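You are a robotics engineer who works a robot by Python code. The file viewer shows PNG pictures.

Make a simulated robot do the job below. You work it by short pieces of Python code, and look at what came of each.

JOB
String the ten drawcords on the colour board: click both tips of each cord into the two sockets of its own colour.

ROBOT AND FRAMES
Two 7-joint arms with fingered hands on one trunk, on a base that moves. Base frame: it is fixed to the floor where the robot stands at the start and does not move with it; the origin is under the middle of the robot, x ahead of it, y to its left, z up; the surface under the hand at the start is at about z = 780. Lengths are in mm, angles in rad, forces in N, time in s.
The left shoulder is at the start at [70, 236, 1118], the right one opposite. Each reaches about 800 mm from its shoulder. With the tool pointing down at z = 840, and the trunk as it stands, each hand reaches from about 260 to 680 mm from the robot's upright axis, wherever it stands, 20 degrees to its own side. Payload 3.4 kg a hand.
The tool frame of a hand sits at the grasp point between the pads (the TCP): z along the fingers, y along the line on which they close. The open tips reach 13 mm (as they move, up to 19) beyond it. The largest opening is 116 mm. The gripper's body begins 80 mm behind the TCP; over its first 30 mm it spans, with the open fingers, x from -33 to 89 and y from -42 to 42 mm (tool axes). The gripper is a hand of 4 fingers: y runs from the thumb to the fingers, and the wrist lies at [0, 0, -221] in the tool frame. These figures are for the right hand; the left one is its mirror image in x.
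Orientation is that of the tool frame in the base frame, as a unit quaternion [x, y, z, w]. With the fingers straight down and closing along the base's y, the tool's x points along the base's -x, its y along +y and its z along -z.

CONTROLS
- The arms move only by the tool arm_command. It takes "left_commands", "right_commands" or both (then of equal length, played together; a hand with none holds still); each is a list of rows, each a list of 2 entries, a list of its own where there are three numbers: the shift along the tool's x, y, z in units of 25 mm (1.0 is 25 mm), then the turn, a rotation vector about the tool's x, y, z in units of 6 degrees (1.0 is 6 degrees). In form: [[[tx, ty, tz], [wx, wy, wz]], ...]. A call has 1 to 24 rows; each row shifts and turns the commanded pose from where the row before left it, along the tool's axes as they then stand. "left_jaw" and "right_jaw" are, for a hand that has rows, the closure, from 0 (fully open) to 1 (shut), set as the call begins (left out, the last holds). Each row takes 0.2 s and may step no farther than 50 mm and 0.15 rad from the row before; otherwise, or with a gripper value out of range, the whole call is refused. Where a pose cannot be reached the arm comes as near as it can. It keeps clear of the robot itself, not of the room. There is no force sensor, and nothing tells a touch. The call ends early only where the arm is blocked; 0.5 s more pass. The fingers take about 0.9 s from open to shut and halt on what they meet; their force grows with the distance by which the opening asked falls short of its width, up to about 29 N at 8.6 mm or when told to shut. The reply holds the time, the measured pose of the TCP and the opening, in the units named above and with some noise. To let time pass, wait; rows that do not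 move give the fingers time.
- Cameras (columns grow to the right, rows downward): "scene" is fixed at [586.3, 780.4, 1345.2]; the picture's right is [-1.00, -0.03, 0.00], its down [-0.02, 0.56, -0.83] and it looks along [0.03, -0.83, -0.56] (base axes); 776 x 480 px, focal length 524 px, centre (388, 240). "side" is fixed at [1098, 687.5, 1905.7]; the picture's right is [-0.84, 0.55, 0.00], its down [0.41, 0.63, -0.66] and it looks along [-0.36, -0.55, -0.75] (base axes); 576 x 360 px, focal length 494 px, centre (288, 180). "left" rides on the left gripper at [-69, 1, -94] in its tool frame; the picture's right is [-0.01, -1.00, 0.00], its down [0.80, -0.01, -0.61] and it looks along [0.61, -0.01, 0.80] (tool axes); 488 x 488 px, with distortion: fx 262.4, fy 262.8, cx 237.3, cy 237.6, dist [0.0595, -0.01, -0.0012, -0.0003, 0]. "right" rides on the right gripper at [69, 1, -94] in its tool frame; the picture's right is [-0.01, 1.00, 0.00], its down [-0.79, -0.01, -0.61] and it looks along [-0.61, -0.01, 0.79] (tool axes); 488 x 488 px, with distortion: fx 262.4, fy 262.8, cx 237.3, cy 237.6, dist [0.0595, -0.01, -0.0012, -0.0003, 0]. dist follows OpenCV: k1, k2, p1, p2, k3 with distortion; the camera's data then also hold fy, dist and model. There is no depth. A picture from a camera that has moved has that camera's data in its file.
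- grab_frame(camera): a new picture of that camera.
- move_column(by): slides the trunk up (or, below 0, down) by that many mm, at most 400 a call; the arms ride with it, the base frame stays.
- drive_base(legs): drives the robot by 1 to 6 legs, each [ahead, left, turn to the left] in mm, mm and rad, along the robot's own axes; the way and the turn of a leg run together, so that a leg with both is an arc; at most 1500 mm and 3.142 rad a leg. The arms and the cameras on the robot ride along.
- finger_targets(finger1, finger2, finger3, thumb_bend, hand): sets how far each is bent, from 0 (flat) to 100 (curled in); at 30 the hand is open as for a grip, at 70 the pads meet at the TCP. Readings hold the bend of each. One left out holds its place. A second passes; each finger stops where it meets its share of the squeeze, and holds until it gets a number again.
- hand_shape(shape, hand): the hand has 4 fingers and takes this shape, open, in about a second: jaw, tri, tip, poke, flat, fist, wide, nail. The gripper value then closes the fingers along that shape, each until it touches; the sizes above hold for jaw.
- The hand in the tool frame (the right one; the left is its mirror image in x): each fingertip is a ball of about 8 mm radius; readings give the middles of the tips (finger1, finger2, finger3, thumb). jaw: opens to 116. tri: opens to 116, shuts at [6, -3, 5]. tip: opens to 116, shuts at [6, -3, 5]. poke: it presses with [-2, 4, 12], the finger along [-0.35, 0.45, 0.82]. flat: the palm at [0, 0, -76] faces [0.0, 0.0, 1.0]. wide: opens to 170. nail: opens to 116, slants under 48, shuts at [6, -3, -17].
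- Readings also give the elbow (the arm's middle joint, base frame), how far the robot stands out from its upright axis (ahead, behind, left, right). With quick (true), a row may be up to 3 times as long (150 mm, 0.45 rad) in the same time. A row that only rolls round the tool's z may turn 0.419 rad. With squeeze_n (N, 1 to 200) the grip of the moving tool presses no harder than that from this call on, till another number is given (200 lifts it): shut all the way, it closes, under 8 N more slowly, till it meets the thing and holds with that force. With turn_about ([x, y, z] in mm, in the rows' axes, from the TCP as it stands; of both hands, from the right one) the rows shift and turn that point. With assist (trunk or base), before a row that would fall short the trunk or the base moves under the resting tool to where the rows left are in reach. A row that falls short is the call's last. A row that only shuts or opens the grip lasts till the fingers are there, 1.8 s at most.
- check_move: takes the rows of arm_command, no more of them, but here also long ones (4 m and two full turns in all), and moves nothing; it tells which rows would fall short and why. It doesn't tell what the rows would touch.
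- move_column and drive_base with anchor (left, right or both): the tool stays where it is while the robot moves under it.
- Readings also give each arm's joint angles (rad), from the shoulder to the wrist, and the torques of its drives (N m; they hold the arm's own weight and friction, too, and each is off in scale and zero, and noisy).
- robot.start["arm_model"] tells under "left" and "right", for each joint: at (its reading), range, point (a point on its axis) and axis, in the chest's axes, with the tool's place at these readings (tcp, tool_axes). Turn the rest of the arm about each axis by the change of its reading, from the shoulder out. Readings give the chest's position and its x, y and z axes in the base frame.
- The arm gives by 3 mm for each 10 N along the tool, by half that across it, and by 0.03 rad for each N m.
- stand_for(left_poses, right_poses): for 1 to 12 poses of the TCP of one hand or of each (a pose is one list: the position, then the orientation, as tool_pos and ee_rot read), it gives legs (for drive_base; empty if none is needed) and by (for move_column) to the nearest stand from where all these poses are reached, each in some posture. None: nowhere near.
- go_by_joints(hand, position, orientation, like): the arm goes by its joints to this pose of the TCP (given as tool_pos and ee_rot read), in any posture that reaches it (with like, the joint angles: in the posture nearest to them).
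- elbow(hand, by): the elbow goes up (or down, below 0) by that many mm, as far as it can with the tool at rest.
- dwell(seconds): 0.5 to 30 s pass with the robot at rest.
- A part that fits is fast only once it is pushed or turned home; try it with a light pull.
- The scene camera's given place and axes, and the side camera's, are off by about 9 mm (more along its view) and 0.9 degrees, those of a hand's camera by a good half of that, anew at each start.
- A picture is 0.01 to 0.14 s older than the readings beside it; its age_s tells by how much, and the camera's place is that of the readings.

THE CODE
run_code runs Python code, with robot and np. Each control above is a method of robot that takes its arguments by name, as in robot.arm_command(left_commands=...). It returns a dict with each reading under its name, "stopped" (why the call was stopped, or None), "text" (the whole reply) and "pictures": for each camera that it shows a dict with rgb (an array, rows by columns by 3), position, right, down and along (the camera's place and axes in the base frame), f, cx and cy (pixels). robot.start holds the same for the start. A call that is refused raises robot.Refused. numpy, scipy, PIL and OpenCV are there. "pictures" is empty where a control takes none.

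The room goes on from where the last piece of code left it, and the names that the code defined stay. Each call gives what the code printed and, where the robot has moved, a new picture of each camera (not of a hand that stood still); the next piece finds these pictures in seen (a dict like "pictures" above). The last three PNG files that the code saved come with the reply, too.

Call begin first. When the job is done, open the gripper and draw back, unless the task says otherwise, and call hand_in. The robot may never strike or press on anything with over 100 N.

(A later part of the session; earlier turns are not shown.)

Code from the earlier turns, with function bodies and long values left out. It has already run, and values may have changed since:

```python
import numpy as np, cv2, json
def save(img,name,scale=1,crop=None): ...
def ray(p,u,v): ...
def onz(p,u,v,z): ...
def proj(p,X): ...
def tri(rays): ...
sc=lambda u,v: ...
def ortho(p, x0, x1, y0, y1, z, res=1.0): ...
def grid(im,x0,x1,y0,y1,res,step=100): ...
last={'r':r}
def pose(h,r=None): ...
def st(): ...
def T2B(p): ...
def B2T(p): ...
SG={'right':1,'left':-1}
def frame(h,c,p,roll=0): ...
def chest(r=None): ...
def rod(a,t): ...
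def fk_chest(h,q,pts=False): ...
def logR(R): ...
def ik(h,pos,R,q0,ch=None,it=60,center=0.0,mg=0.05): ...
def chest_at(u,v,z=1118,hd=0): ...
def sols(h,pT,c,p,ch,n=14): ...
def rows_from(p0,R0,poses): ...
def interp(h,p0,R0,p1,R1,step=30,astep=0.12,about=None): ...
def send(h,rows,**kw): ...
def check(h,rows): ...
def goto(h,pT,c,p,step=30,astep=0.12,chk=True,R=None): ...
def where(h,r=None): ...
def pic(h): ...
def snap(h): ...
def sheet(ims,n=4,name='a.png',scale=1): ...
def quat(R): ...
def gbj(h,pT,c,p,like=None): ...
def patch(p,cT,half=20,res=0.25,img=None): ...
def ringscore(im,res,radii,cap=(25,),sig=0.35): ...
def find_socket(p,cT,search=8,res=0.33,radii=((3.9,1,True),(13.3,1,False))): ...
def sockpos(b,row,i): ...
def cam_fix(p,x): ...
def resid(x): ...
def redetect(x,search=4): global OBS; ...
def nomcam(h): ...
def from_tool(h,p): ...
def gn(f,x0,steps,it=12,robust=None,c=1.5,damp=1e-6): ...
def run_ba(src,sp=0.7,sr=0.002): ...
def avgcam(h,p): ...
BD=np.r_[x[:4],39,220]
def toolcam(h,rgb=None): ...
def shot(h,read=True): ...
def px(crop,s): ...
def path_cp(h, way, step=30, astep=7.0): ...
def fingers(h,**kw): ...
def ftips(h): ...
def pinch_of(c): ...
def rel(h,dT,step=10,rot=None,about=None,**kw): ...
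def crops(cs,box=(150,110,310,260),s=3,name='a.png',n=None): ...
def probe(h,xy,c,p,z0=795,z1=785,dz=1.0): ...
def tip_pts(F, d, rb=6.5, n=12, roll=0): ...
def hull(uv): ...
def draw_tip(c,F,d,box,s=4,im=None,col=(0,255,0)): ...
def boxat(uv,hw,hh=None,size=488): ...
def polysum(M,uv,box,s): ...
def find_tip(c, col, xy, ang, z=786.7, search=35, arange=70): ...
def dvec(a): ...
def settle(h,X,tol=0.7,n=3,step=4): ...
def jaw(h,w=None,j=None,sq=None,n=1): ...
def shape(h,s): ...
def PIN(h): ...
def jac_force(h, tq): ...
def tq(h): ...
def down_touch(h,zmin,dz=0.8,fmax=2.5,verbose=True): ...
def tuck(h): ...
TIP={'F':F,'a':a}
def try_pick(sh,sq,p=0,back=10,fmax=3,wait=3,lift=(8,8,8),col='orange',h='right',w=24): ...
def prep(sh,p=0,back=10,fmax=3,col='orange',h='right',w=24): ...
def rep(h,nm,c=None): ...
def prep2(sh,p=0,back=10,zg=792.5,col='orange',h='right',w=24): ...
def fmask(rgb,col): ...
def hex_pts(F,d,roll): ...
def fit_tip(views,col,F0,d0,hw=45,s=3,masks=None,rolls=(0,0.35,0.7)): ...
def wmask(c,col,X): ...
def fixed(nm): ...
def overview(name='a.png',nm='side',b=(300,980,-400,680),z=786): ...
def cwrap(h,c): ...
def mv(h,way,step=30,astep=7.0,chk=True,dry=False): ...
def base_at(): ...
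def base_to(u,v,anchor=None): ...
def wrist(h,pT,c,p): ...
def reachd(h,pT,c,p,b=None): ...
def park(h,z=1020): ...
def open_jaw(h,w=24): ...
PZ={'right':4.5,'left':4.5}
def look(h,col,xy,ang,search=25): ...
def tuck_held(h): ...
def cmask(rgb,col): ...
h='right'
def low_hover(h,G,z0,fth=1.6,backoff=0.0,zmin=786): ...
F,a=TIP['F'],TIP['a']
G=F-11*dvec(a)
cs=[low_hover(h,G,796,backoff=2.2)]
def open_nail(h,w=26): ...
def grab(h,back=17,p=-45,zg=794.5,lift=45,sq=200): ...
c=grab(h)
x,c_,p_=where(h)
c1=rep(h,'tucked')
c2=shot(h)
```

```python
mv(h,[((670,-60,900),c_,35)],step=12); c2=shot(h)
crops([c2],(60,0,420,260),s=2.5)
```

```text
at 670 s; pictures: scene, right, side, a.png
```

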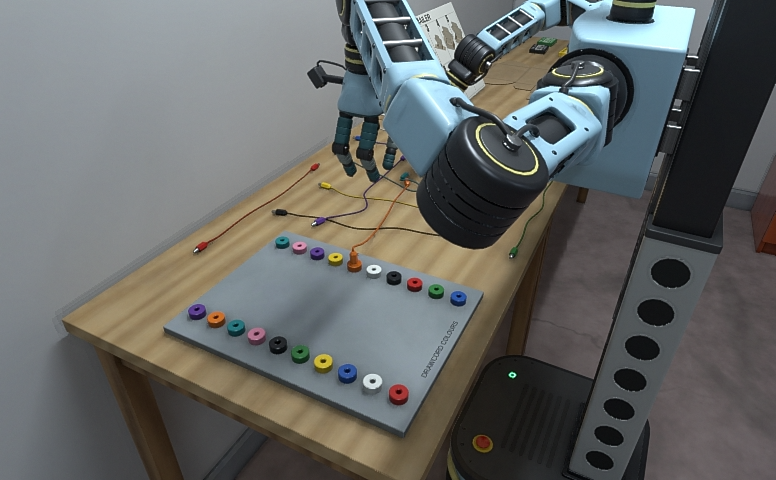

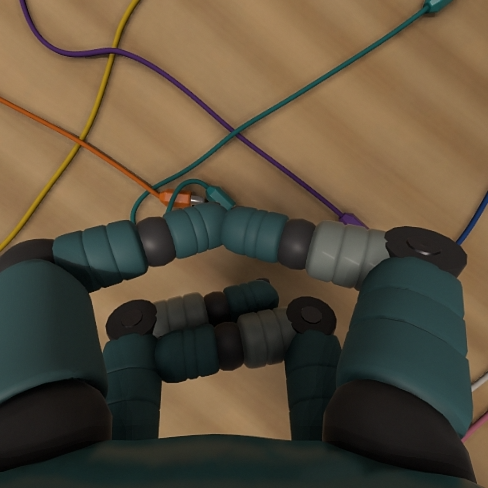

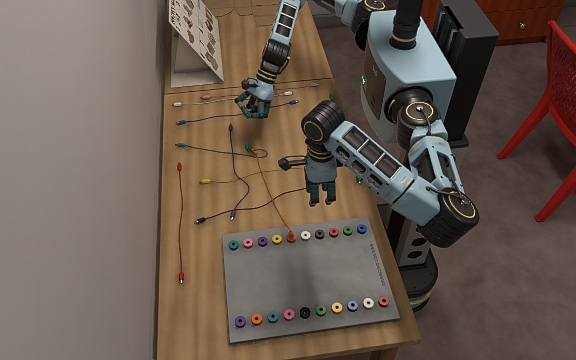

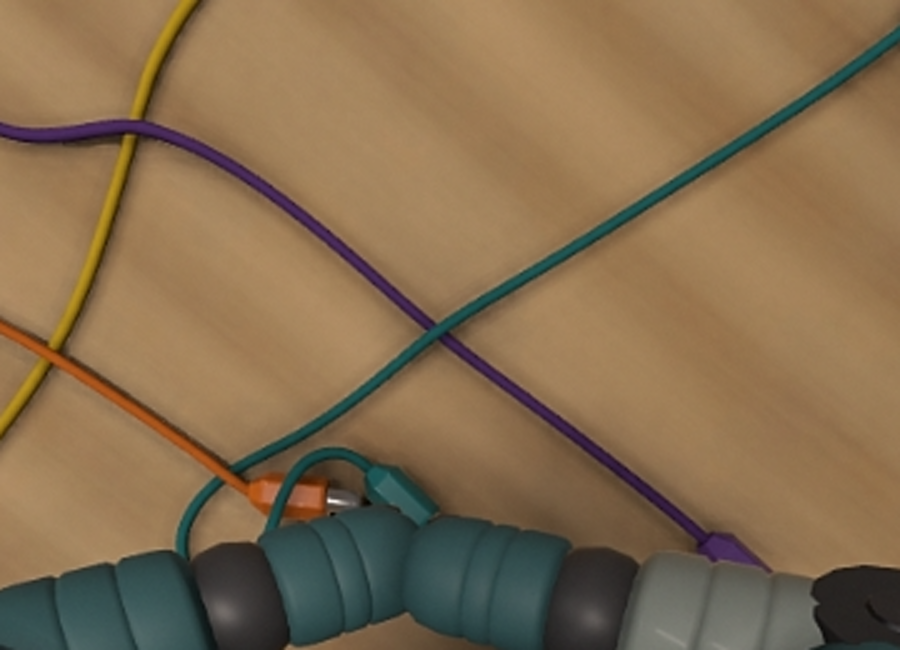

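```python
print(ftips(h))
open_nail(h); mv(h,[((650,-60,880),42,20)]); c=shot(h)
def topview(c,cT,half=70,res=0.25,name='a.png',z=786):
    im=patch(c,[cT[0],cT[1],z],half,res); n=im.shape[0]//2
    for du in range(-int(half)//20*20+20,int(half),20):
        cv2.putText(im,str(int(cT[0]+du)),(2,int(n-du/res)+4),0,0.4,(0,255,255),1); cv2.putText(im,str(int(cT[1]+du)),(int(n-du/res)-12,12),0,0.4,(0,255,255),1)
        for dv in range(-int(half)//20*20+20,int(half),20): cv2.circle(im,(int(n-dv/res),int(n-du/res)),1,(0,255,255),-1)
    save(im,name)
topview(c,(660,-10))
```

```text
([78.0, 100.0, 87.0, 55.0], [[19.1, 5.0, -20.6], [-18.7, -19.0, -45.2], [-19.5, 13.2, -21.4], [19.0, -6.0, -18.2]], 0.0)
at 678 s; pictures: scene, right, side, a.png
```

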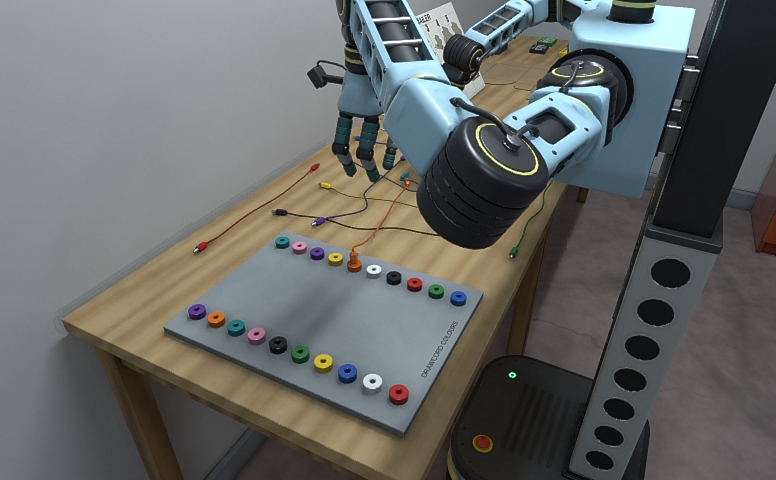

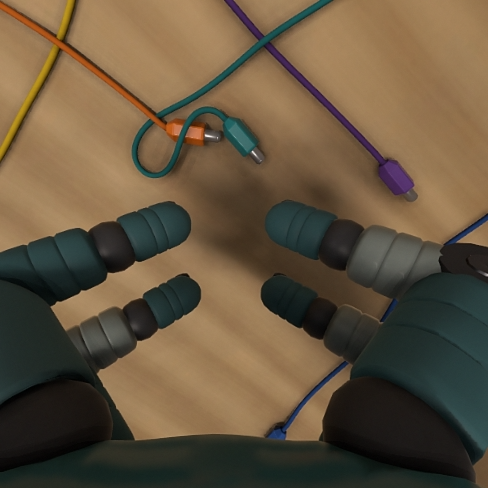

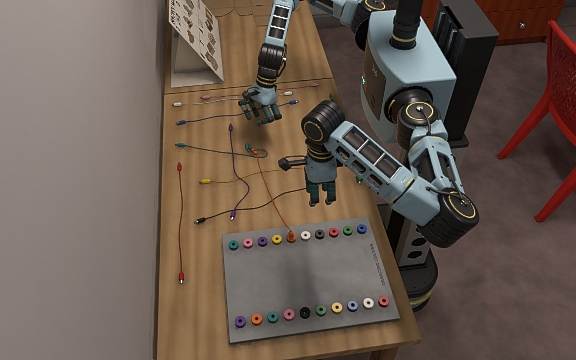

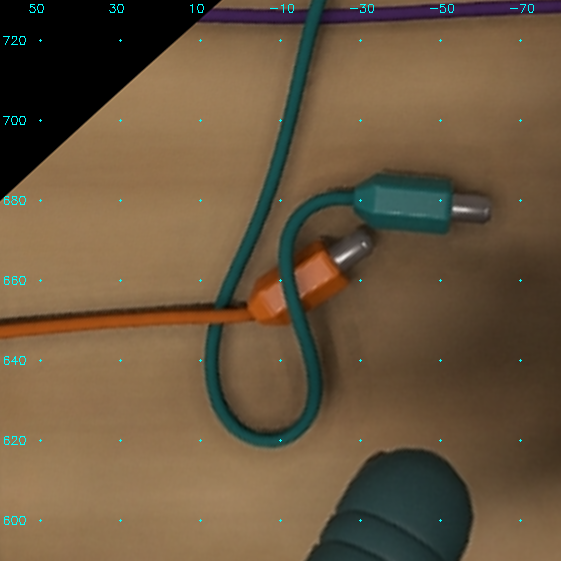

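```python
mv(h,[((640,-60,920),42,0)]); base_to(210,150)
look(h,'teal',(679,-41),268)
c=grab(h,back=15,sq=6,lift=25)
cs=[c]
x,c_,p_=where(h)
mv(h,[((x[0]-10,x[1]-70,835),c_,-45)],step=10); cs.append(rep(h,'drawn'))
tuck_held(h); cs.append(rep(h,'tucked'))
for p_ in (-15,15,42):
    mv(h,[((x[0]-10,x[1]-60,850),c_,p_)],step=10,astep=5); cs.append(rep(h,'pitch'))
robot.dwell(seconds=6); st(); cs.append(rep(h,'wait'))
crops(cs,(190,155,270,245),s=3,n=4,name='b.png')
```

```text
found [678.1 -53.3 786.7] 267 0.85
   at 692.0 [679.1 -38.3 795. ] [[18.7, 20.6, -18.4], [19.0, -20.8, -18.0]] [ 21.1 -20.9] [ 0.  -0.2 -0.5]
   shut 695.1 [679.  -38.2 795.3] [[19.3, 10.9, -17.7], [19.5, -9.4, -16.6]] [ 6.8 -7. ] [-0.2  0.5  1.1]
   lift 697.7 [679.2 -37.3 823.2] [[19.3, 10.9, -17.7], [19.5, -9.4, -16.6]] [ 6.8 -7. ] [ 0.1 -0.2  0.1]
   drawn 699.7 [ 668.6 -107.5  836.9] [[19.3, 10.9, -17.7], [19.5, -9.4, -16.6]] [ 6.8 -7. ] [0.2 0.4 0.5]
   tucked 704.4 [ 668.6 -107.5  836.7] [[19.3, 10.9, -17.7], [18.8, -9.1, -16.0]] [-10.6  -9. ] [ 0.2 -0.3  0.1]
   pitch 706.4 [669.8 -98.9 852.1] [[19.3, 10.9, -17.7], [19.2, -9.0, -16.3]] [-10.6  -9. ] [-0.8 -2.4  3.4]
   pitch 709.0 [667.3 -95.5 848.9] [[19.3, 10.9, -17.7], [19.2, -9.0, -16.3]] [-10.6  -9. ] [-1.4 -5.1  4.2]
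   pitch 710.9 [670.8 -98.3 849.7] [[19.2, 7.0, -18.7], [18.8, -7.1, -18.1]] [-10.6  -9. ] [-1.2 -2.3  0.4]
   wait 717.4 [670.7 -98.1 849.8] [[19.2, 7.0, -18.7], [18.8, -7.1, -18.1]] [-10.6  -9. ] [-1.2 -2.3  0.4]
at 717 s; pictures: scene, right, left, side, a.png, b.png
```

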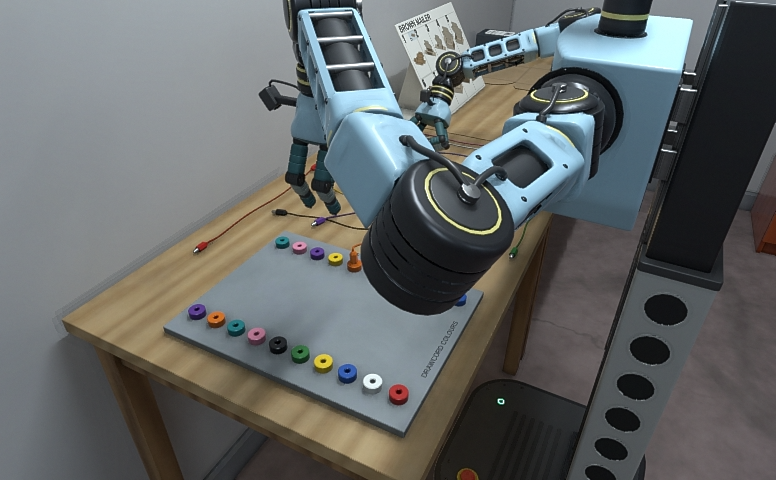

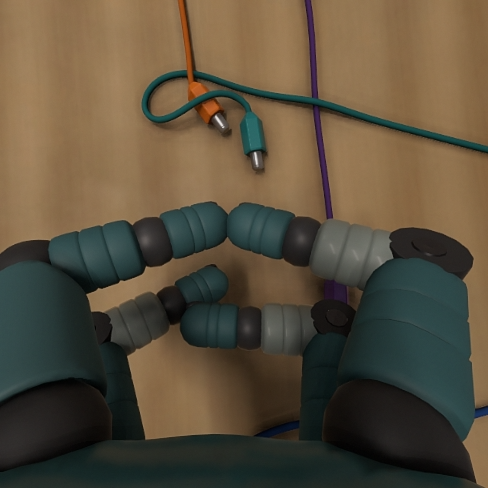

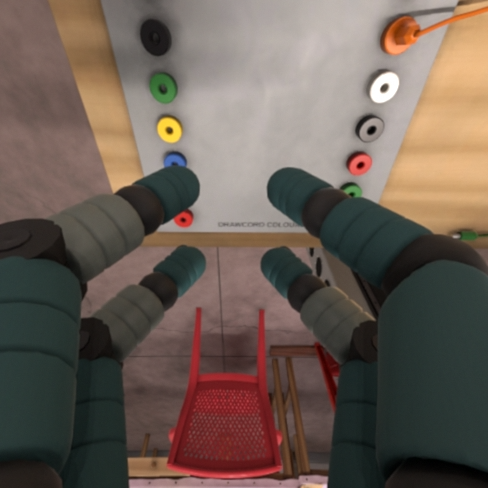

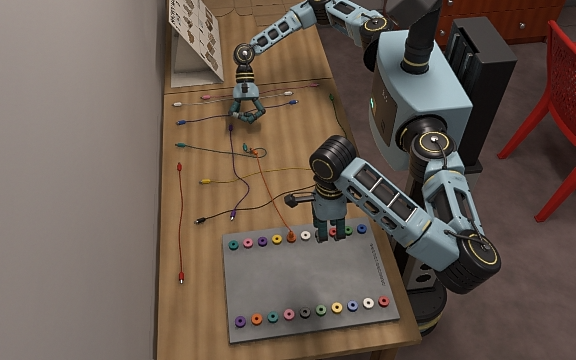

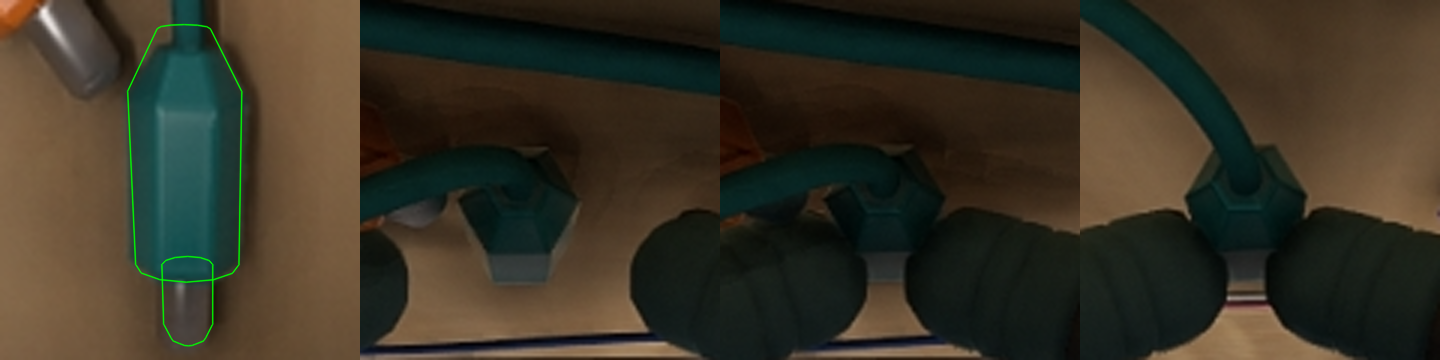

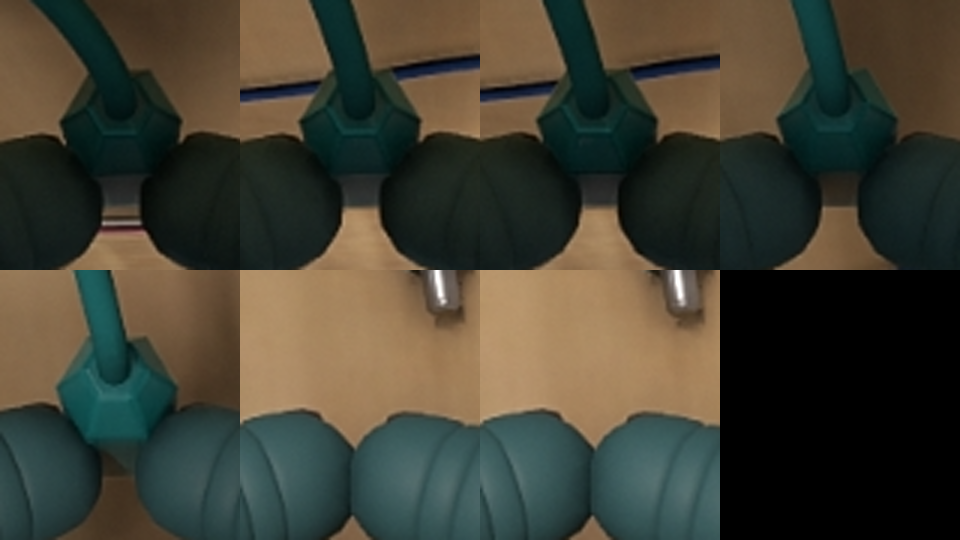

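```python
c=shot(h); print(find_tip(c,'teal',(679,-42),268)[:3], find_tip(c,'orange',(660,-12),300)[:3]); print(ftips(h))
topview(c,(660,-10))
crops(cs[1:5],(90,0,370,280),s=1.25,n=4,name='b.png')
```

```text
(array([686.808, -45.241, 786.7  ]), np.float64(277.45582101372884), 0.7366933065321943) (array([663.755, -23.7  , 786.7  ]), np.float64(300.210384498527), 0.6875627609556483)
([76.0, 91.0, 73.0, 53.0], [[19.2, 7.0, -18.7], [-19.7, -10.6, -31.8], [-19.2, -9.0, -12.0], [18.8, -7.1, -18.1]], 0.3)
at 718 s; pictures: scene, side, a.png, b.png
```

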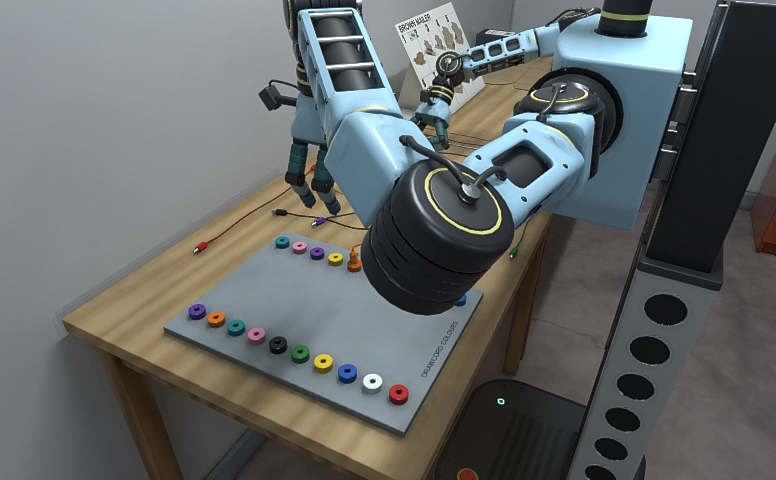

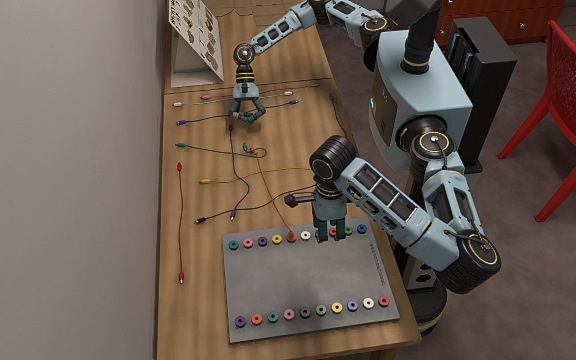

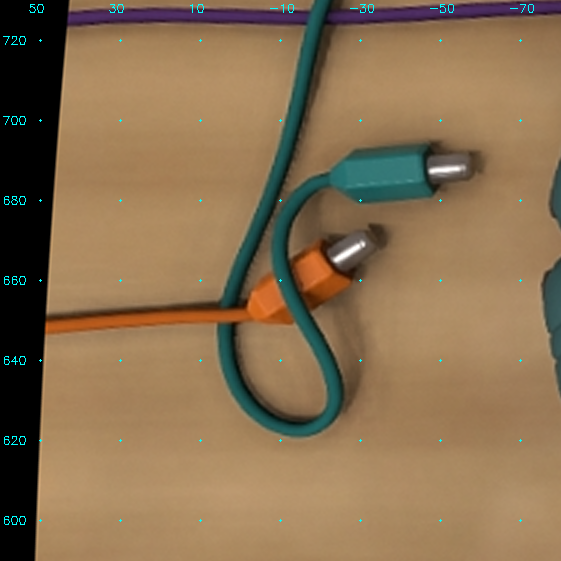

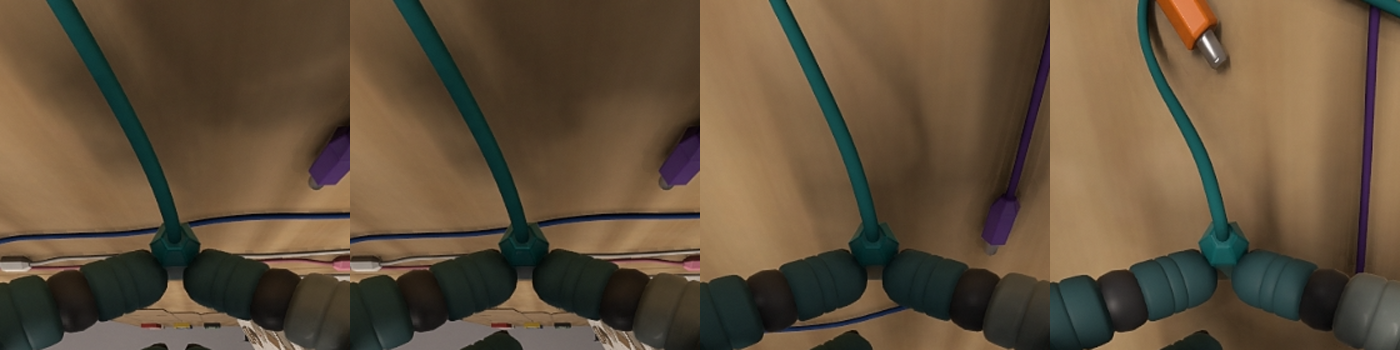

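```python
rel(h,[0,0,30]); open_nail(h)
look(h,'teal',(685,-36),277)
c=grab(h,back=15,sq=10,lift=25)
cs=[c]
mv(h,[((630,-55,825),90,-45),((580,-30,825),45,-45)],step=10); cs.append(rep(h,'drawn'))
tuck_held(h); cs.append(rep(h,'tucked'))
for p_,z_ in ((-15,830),(10,835),(28,840),(42,845)):
    mv(h,[((600,-25,z_),60,p_)],step=10,astep=5); cs.append(rep(h,'pitch'))
robot.dwell(seconds=6); st(); cs.append(rep(h,'wait'))
crops(cs,(190,155,270,245),s=3,n=4,name='b.png')
```

```text
found [686.8 -47.5 786.7] 274 0.83
   at 737.3 [684.8 -32.2 794.7] [[18.5, 20.8, -17.7], [19.2, -21.1, -17.6]] [ 22.3 -21.5] [-0.2 -0.1  0.7]
   shut 741.1 [686.5 -32.8 794. ] [[18.8, 4.3, -19.5], [18.8, -15.8, -19.5]] [ 5.9 -4.8] [0.1 0.9 2.2]
   lift 744.0 [685.3 -32.5 822.6] [[19.0, 2.8, -19.0], [18.9, -16.7, -17.9]] [ 5.9 -5.4] [-0.4  0.2  0. ]
   drawn 747.4 [579.6 -29.4 827.3] [[19.0, 2.8, -19.0], [19.6, -14.9, -18.8]] [ 5.9 -5.4] [ 2.1 -0.6 -0.3]
   tucked 752.2 [579.7 -29.4 827.3] [[19.0, 2.8, -19.0], [19.6, -14.9, -18.8]] [-20.6  -0.1] [ 1.6 -0.9 -0.6]
   pitch 754.1 [599.1 -27.1 828.4] [[19.0, 2.8, -19.0], [19.6, -14.9, -18.8]] [-20.2   0.5] [ 0.7 -1.8  2.4]
   pitch 756.5 [600.5 -24.6 835.1] [[19.0, 2.8, -19.0], [19.6, -14.9, -18.8]] [-20.2   0.5] [-1.8 -6.6 10.4]
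   pitch 757.9 [600.6 -25.2 841.2] [[19.0, 2.8, -19.0], [19.6, -14.9, -18.8]] [-20.2   0.5] [ -3.3 -10.4  10.3]
   pitch 759.0 [599.1 -26.1 844.6] [[19.0, 1.8, -18.9], [19.6, -14.9, -18.8]] [-20.2   3.6] [-1.6 -8.6  3.8]
   wait 765.5 [599.1 -26.1 844.7] [[19.0, 1.8, -18.9], [19.6, -14.9, -18.8]] [-20.7   6.2] [-2.1 -9.4  4.7]
at 766 s; pictures: scene, right, side, a.png, b.png
```

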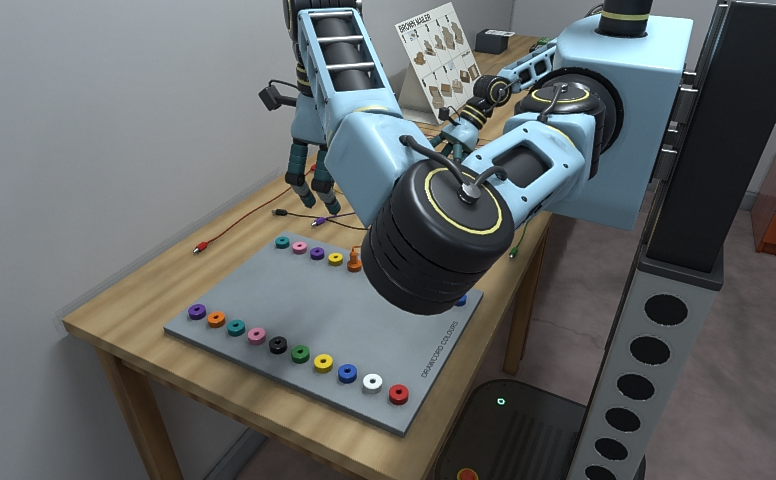

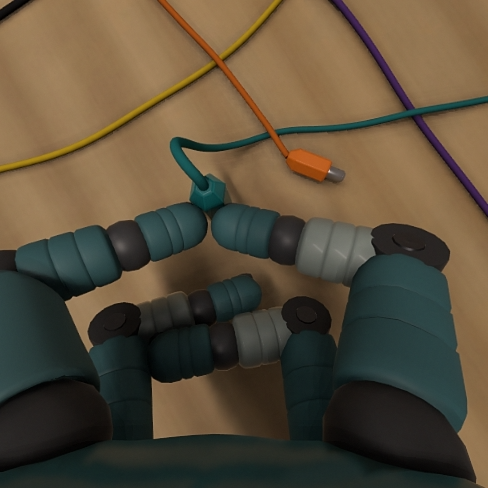

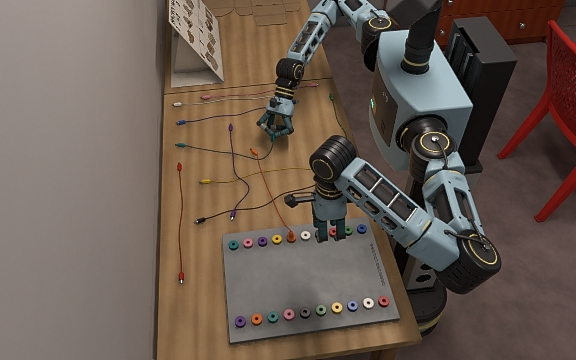

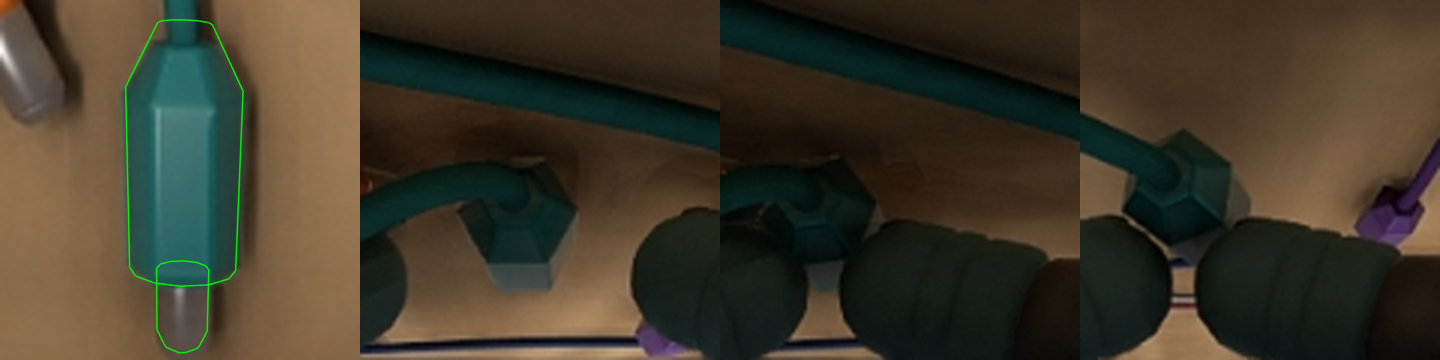

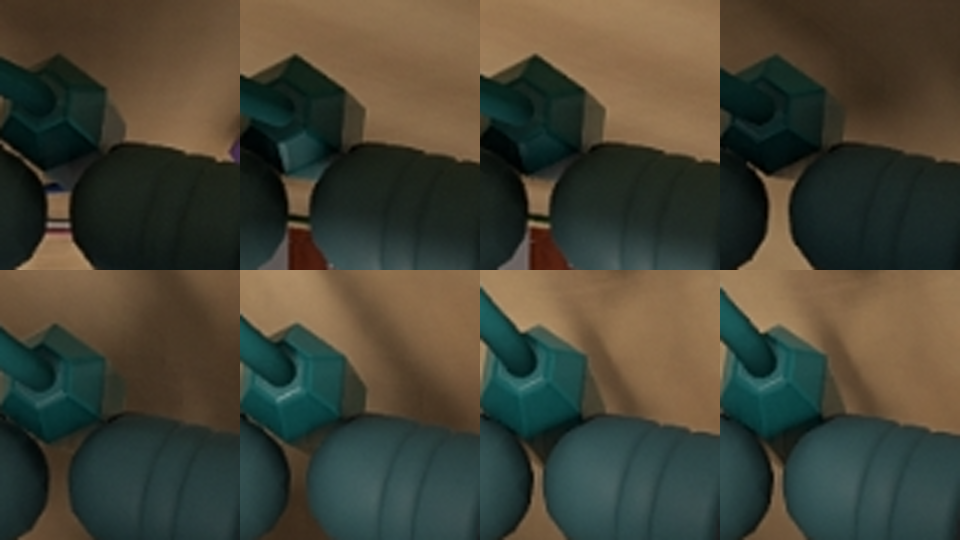

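```python
mv(h,[((585,-35,830),45,-10),((565,-45,815),35,-42),((560,-50,798),35,-42)],step=10)
jaw(h,26,sq=200); rel(h,[0,0,40]); park(h)
h='left'; open_nail(h); base_to(210,50)
look(h,'orange',(660,-13),295)
c=grab(h,back=16,sq=10,lift=25)
```

```text
found [663.6 -20.3 786.7] 307 0.96
   at 792.9 [653.8  -8.6 795.1] [[-19.7, 20.6, -17.1], [-19.3, -21.2, -17.0]] [ 21.8 -20.6] [-0.1 -0.1  0. ]
   shut 796.0 [653.8  -8.3 795.5] [[-18.5, 10.4, -17.4], [-19.2, -8.8, -16.6]] [ 6.  -6.1] [0.4 0.3 1.8]
   lift 798.6 [654.   -7.7 823.9] [[-19.1, 6.1, -18.3], [-19.2, -5.9, -18.6]] [ 6.  -6.1] [-0.8  0.6  0.9]
at 799 s; pictures: scene, right, left, side, a.png
```

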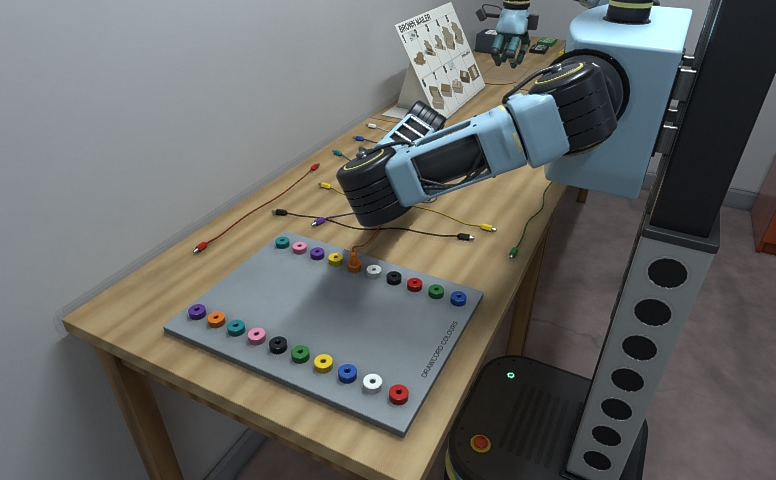

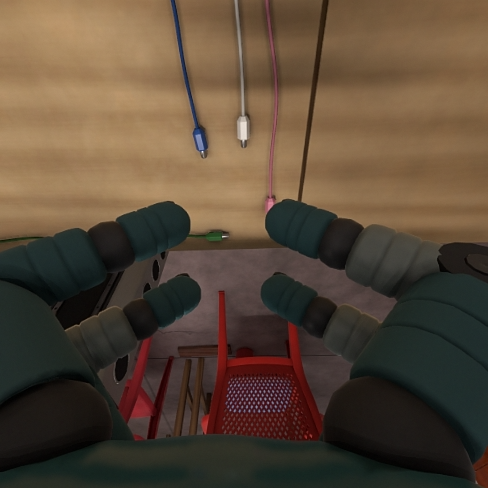

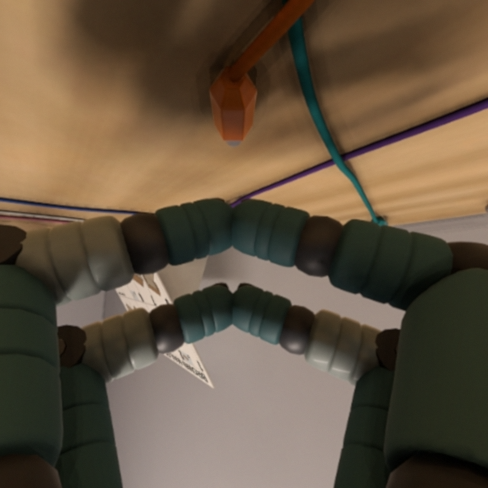

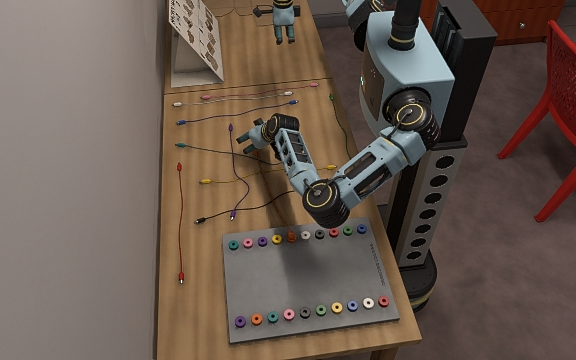

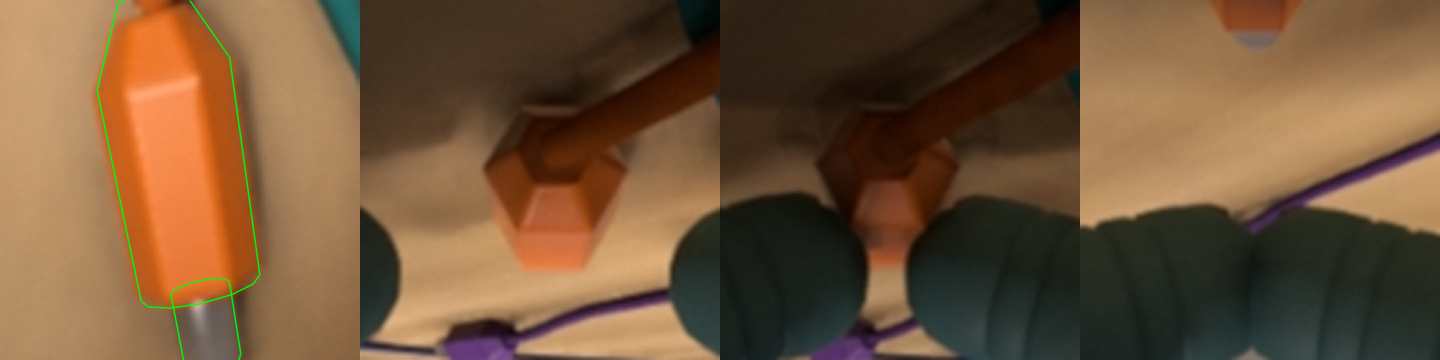

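```python
rel(h,[0,0,20]); open_nail(h)
look(h,'orange',(657,-12),305)
c=grab(h,back=16,sq=10,lift=25,zg=792.6)
```

```text
found [662.7 -20.3 786.7] 306 0.95
   at 811.8 [653.7  -7.1 792.4] [[-19.2, 21.0, -17.1], [-19.0, -21.2, -17.0]] [ 20.6 -20.7] [ 0.1 -0.1 -0.3]
   shut 814.8 [653.4  -6.1 793. ] [[-19.1, 10.2, -16.9], [-19.6, -8.2, -17.7]] [ 7.7 -5.7] [-0.2  0.2  1.7]
   lift 817.4 [653.9  -6.9 822.5] [[-19.1, 10.2, -16.9], [-19.6, -8.2, -17.7]] [ 7.7 -5.7] [-0.5  0.4  0.1]
at 817 s; pictures: scene, side, a.png
```

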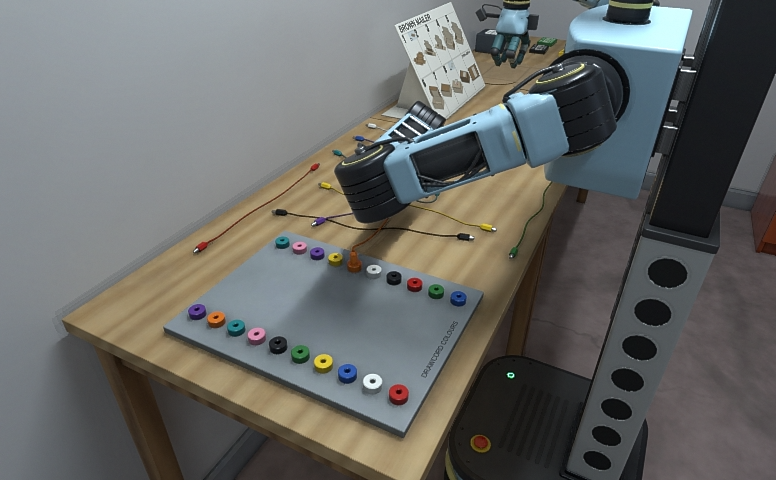

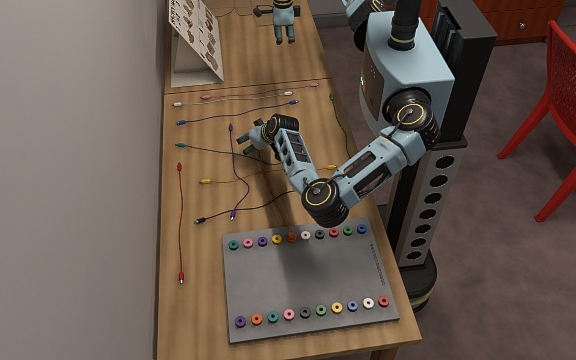

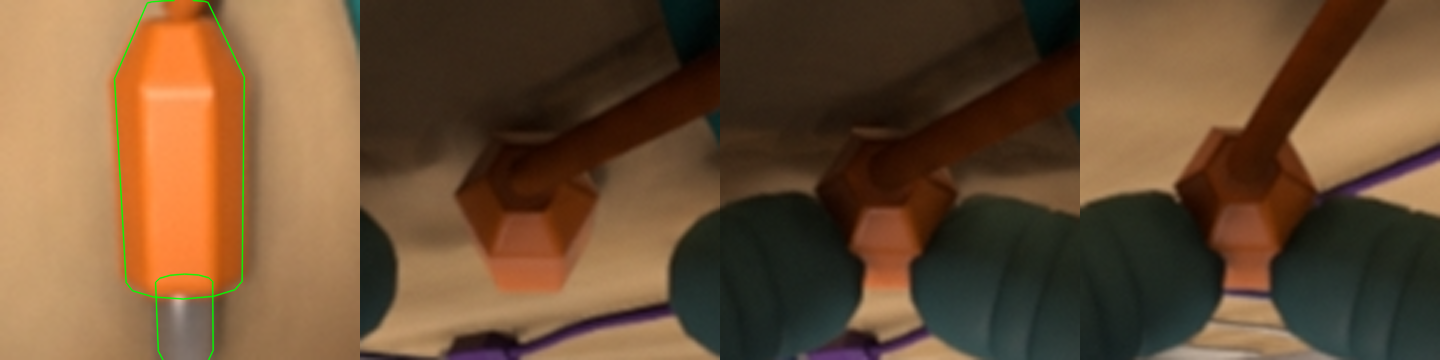

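```python
def held(h):
    f=np.array(last['r'][h+'_fingertips']); return (f[0,1]-f[3,1])/2
def tuck_held(h):
    fingers(h,finger3=45)
    for k in range(4):
        fingers(h,finger2=100)
        if last['r'][h+'_bend'][1]>=98: break
    for k in range(5):
        b=last['r'][h+'_bend'][2]; fingers(h,finger3=100)
        if last['r'][h+'_bend'][2]>=85 or (k>1 and last['r'][h+'_bend'][2]==b): break
def need_held(h,nm=''):
    y=held(h); print('  held',nm,round(y,1),last['r'][h+'_bend'])
    if y<7.6: raise RuntimeError('tip lost at '+nm)
def observe(o,Sk,z=862,d=(60,66)):
    s=SG[o]; c=225 if o=='right' else 135
    if last['r'][o+'_shape']!='wide':
        if last['r'][o+'_shape']=='fingers' and last['r'][o+'_bend'][1]>80: fingers(o,finger3=45); fingers(o,finger2=45)
        shape(o,'wide')
    if last['r'][o+'_gripper_width']<150: jaw(o,j=0,sq=200)
    PZ[o]=4.5; X=np.array([Sk[0]-d[0],Sk[1]-s*d[1],z])
    mv(o,[(X+[-30,-s*40,70],c,-20),(X,c,-35)])
mv(h,[((640,60,850),110,-45)],step=15); tuck_held(h); need_held(h,'tuck')
mv(h,[((615,120,990),70,0)],step=20); need_held(h,'high')
base_to(210,300); need_held(h,'driven')
SK=sockpos(BD,1,8)
mv(h,[((660,460,950),-30,0),((SK[0],SK[1]+8,870),-90,42)],step=20); need_held(h,'over')
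observe('right',SK)
mv(h,[((SK[0],SK[1]+8,848),-90,42)],step=10); need_held(h,'low')
cw=shot(h); co=shot('right'); X=pinch_of(cw)
sheet([cv2.resize(np.ascontiguousarray(c['rgb'][b[1]:b[3],b[0]:b[2]]),None,fx=s,fy=s,interpolation=cv2.INTER_CUBIC) for c,b,s in ((cw,boxat(proj(cw,T2B(X+[0,-7,0]))[0],60),4),(co,boxat(proj(co,T2B(X+[0,-7,-12]))[0],40),6))],2)
```

```text
held tuck 9.2 [73.0, 100.0, 85.0, 51.0]
  held high 7.8 [76.0, 100.0, 85.0, 53.0]
  held driven 7.8 [76.0, 100.0, 85.0, 53.0]
  held over 7.8 [76.0, 100.0, 85.0, 53.0]
  held low 7.8 [76.0, 100.0, 85.0, 53.0]
at 849 s; pictures: scene, right, left, side, a.png
```

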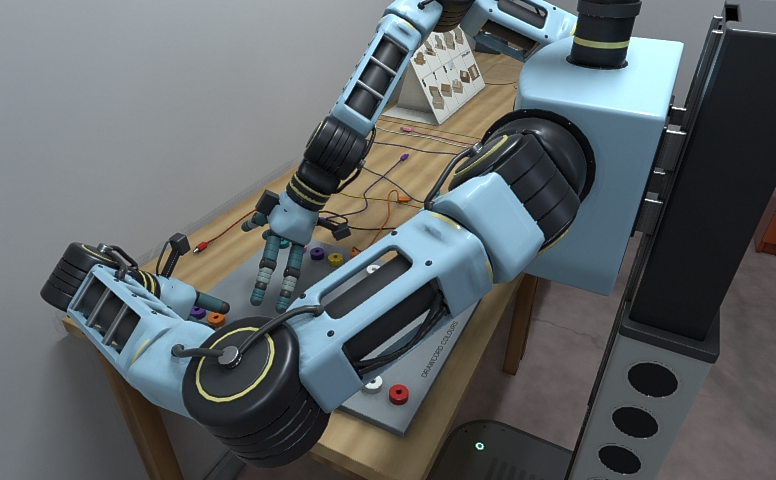

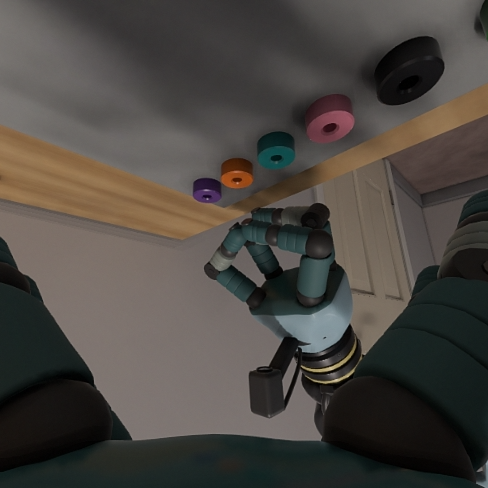

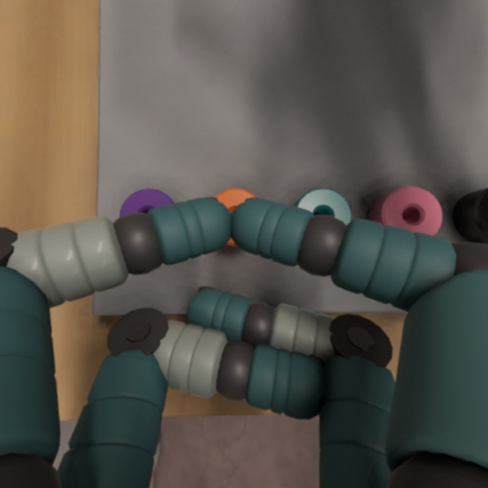

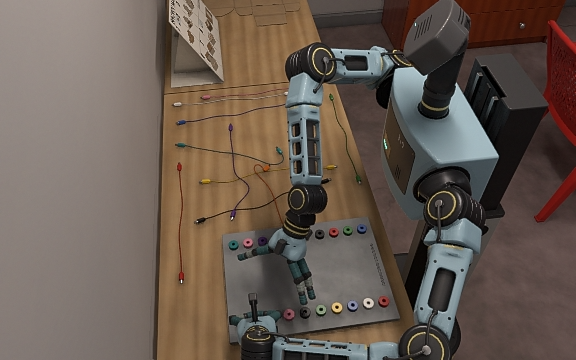

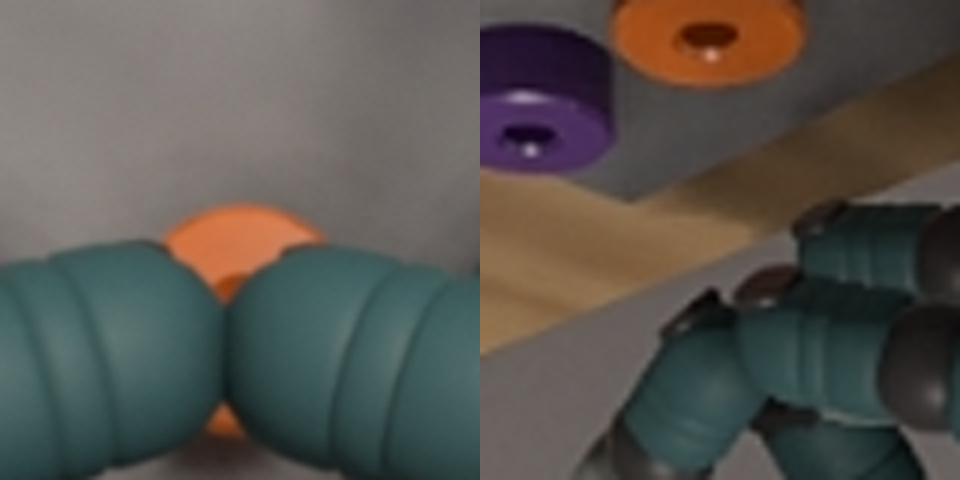

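```python
mv('right',[((600,420,950),250,-10)]); park('right'); park('left'); open_nail('left'); base_to(200,130)
overview(b=(300,950,-360,420))
```

```text
at 870 s; pictures: scene, right, left, side, a.png
```

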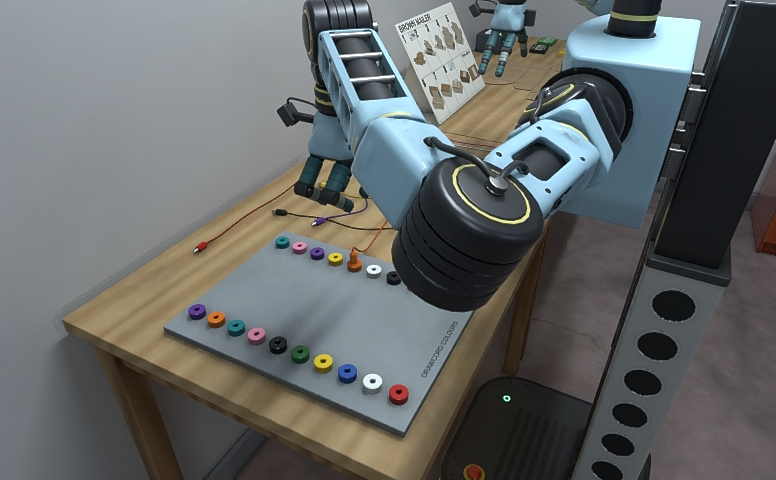

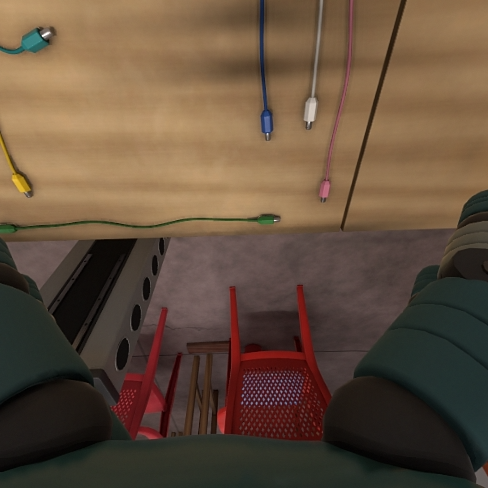

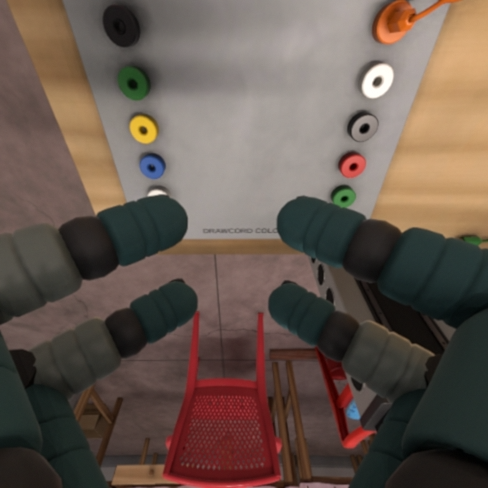

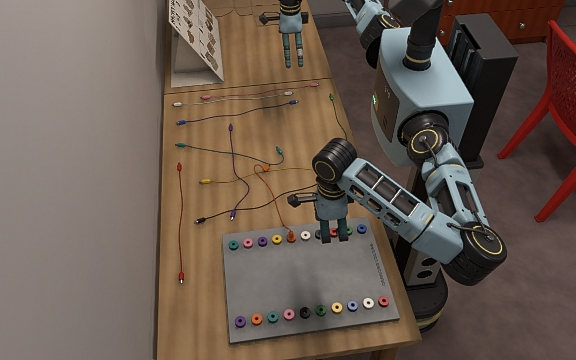

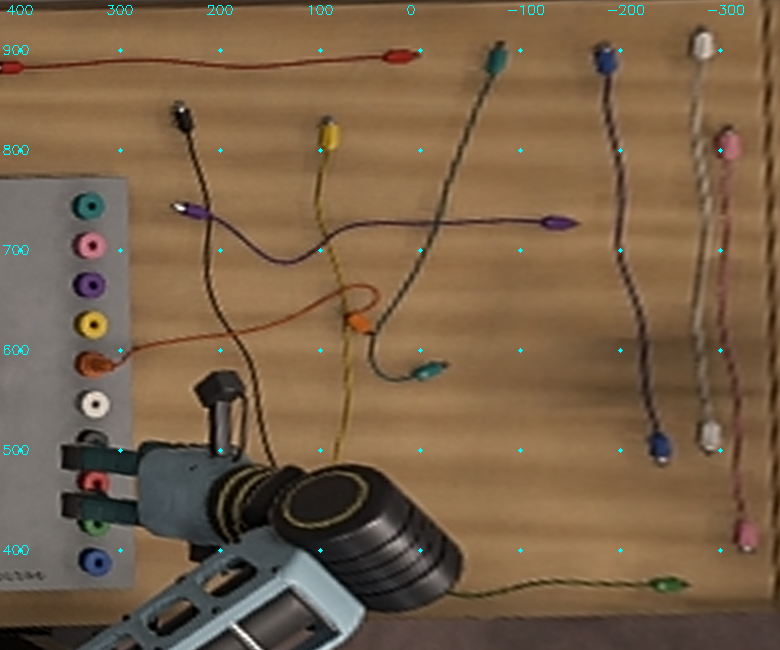

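```python
h='right'; open_nail(h); base_to(90,170)
look(h,'yellow',(428,83),183)
c=grab(h,back=16,sq=10,lift=20,zg=792.8)
x,c_,p_=where(h); X=np.array([x[0]+35,x[1],825])
mv(h,[(X,c_,-45)],step=10)
observe('left',X,z=835,d=(55,62))
A=[];B=[]
def film(nm):
    cw=shot(h); co=shot('left',read=False); print(nm,round(held(h),1),cw['tips'][[0,3]].tolist())
    A.append(cv2.resize(np.ascontiguousarray(cw['rgb'][160:240,190:270]),None,fx=2.25,fy=2.25,interpolation=cv2.INTER_CUBIC)); b=boxat(proj(co,T2B(X+[0,0,-5]))[0],30)
    B.append(cv2.resize(np.ascontiguousarray(co['rgb'][b[1]:b[3],b[0]:b[2]][::-1,::-1]),None,fx=3,fy=3,interpolation=cv2.INTER_CUBIC))
film('start'); tuck_held(h); film('tuck')
for p_ in (-30,-15,0,15,30,42):
    mv(h,[(X+[0,0,(p_+45)/6],c_,p_)],step=10,astep=5); film(p_)
sheet(A+B,8,'b.png')
```

```text
found [420.2  84.1 786.7] 181 0.95
   at 888.5 [436.8  84.8 793.5] [[18.9, 19.8, -19.0], [18.9, -20.8, -17.4]] [ 20.7 -21.3] [0.5 0.1 0.4]
   shut 891.7 [436.9  83.7 794. ] [[18.7, 11.1, -16.5], [19.2, -9.3, -17.0]] [ 5.8 -6.1] [ 0.2 -0.1  1.3]
   lift 894.3 [437.2  84.4 816.6] [[18.7, 11.1, -16.5], [19.2, -9.3, -17.0]] [ 5.8 -6.1] [ 0.3  0.1 -0.3]
start 10.2 [[18.7, 11.1, -16.5], [19.2, -9.3, -17.0]]
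tuck 10.2 [[18.7, 11.1, -16.5], [19.2, -9.3, -17.0]]
-30 10.2 [[18.7, 11.1, -16.5], [19.2, -9.3, -17.0]]
-15 7.0 [[19.3, 7.1, -19.0], [19.1, -6.9, -18.6]]
0 7.0 [[19.3, 7.1, -19.0], [19.1, -6.9, -18.6]]
15 7.0 [[19.3, 7.1, -19.0], [19.1, -6.9, -18.6]]
30 7.0 [[19.3, 7.1, -19.0], [19.1, -6.9, -18.6]]
42 7.0 [[19.3, 7.1, -19.0], [19.1, -6.9, -18.6]]
at 924 s; pictures: scene, right, left, side, a.png, b.png
```

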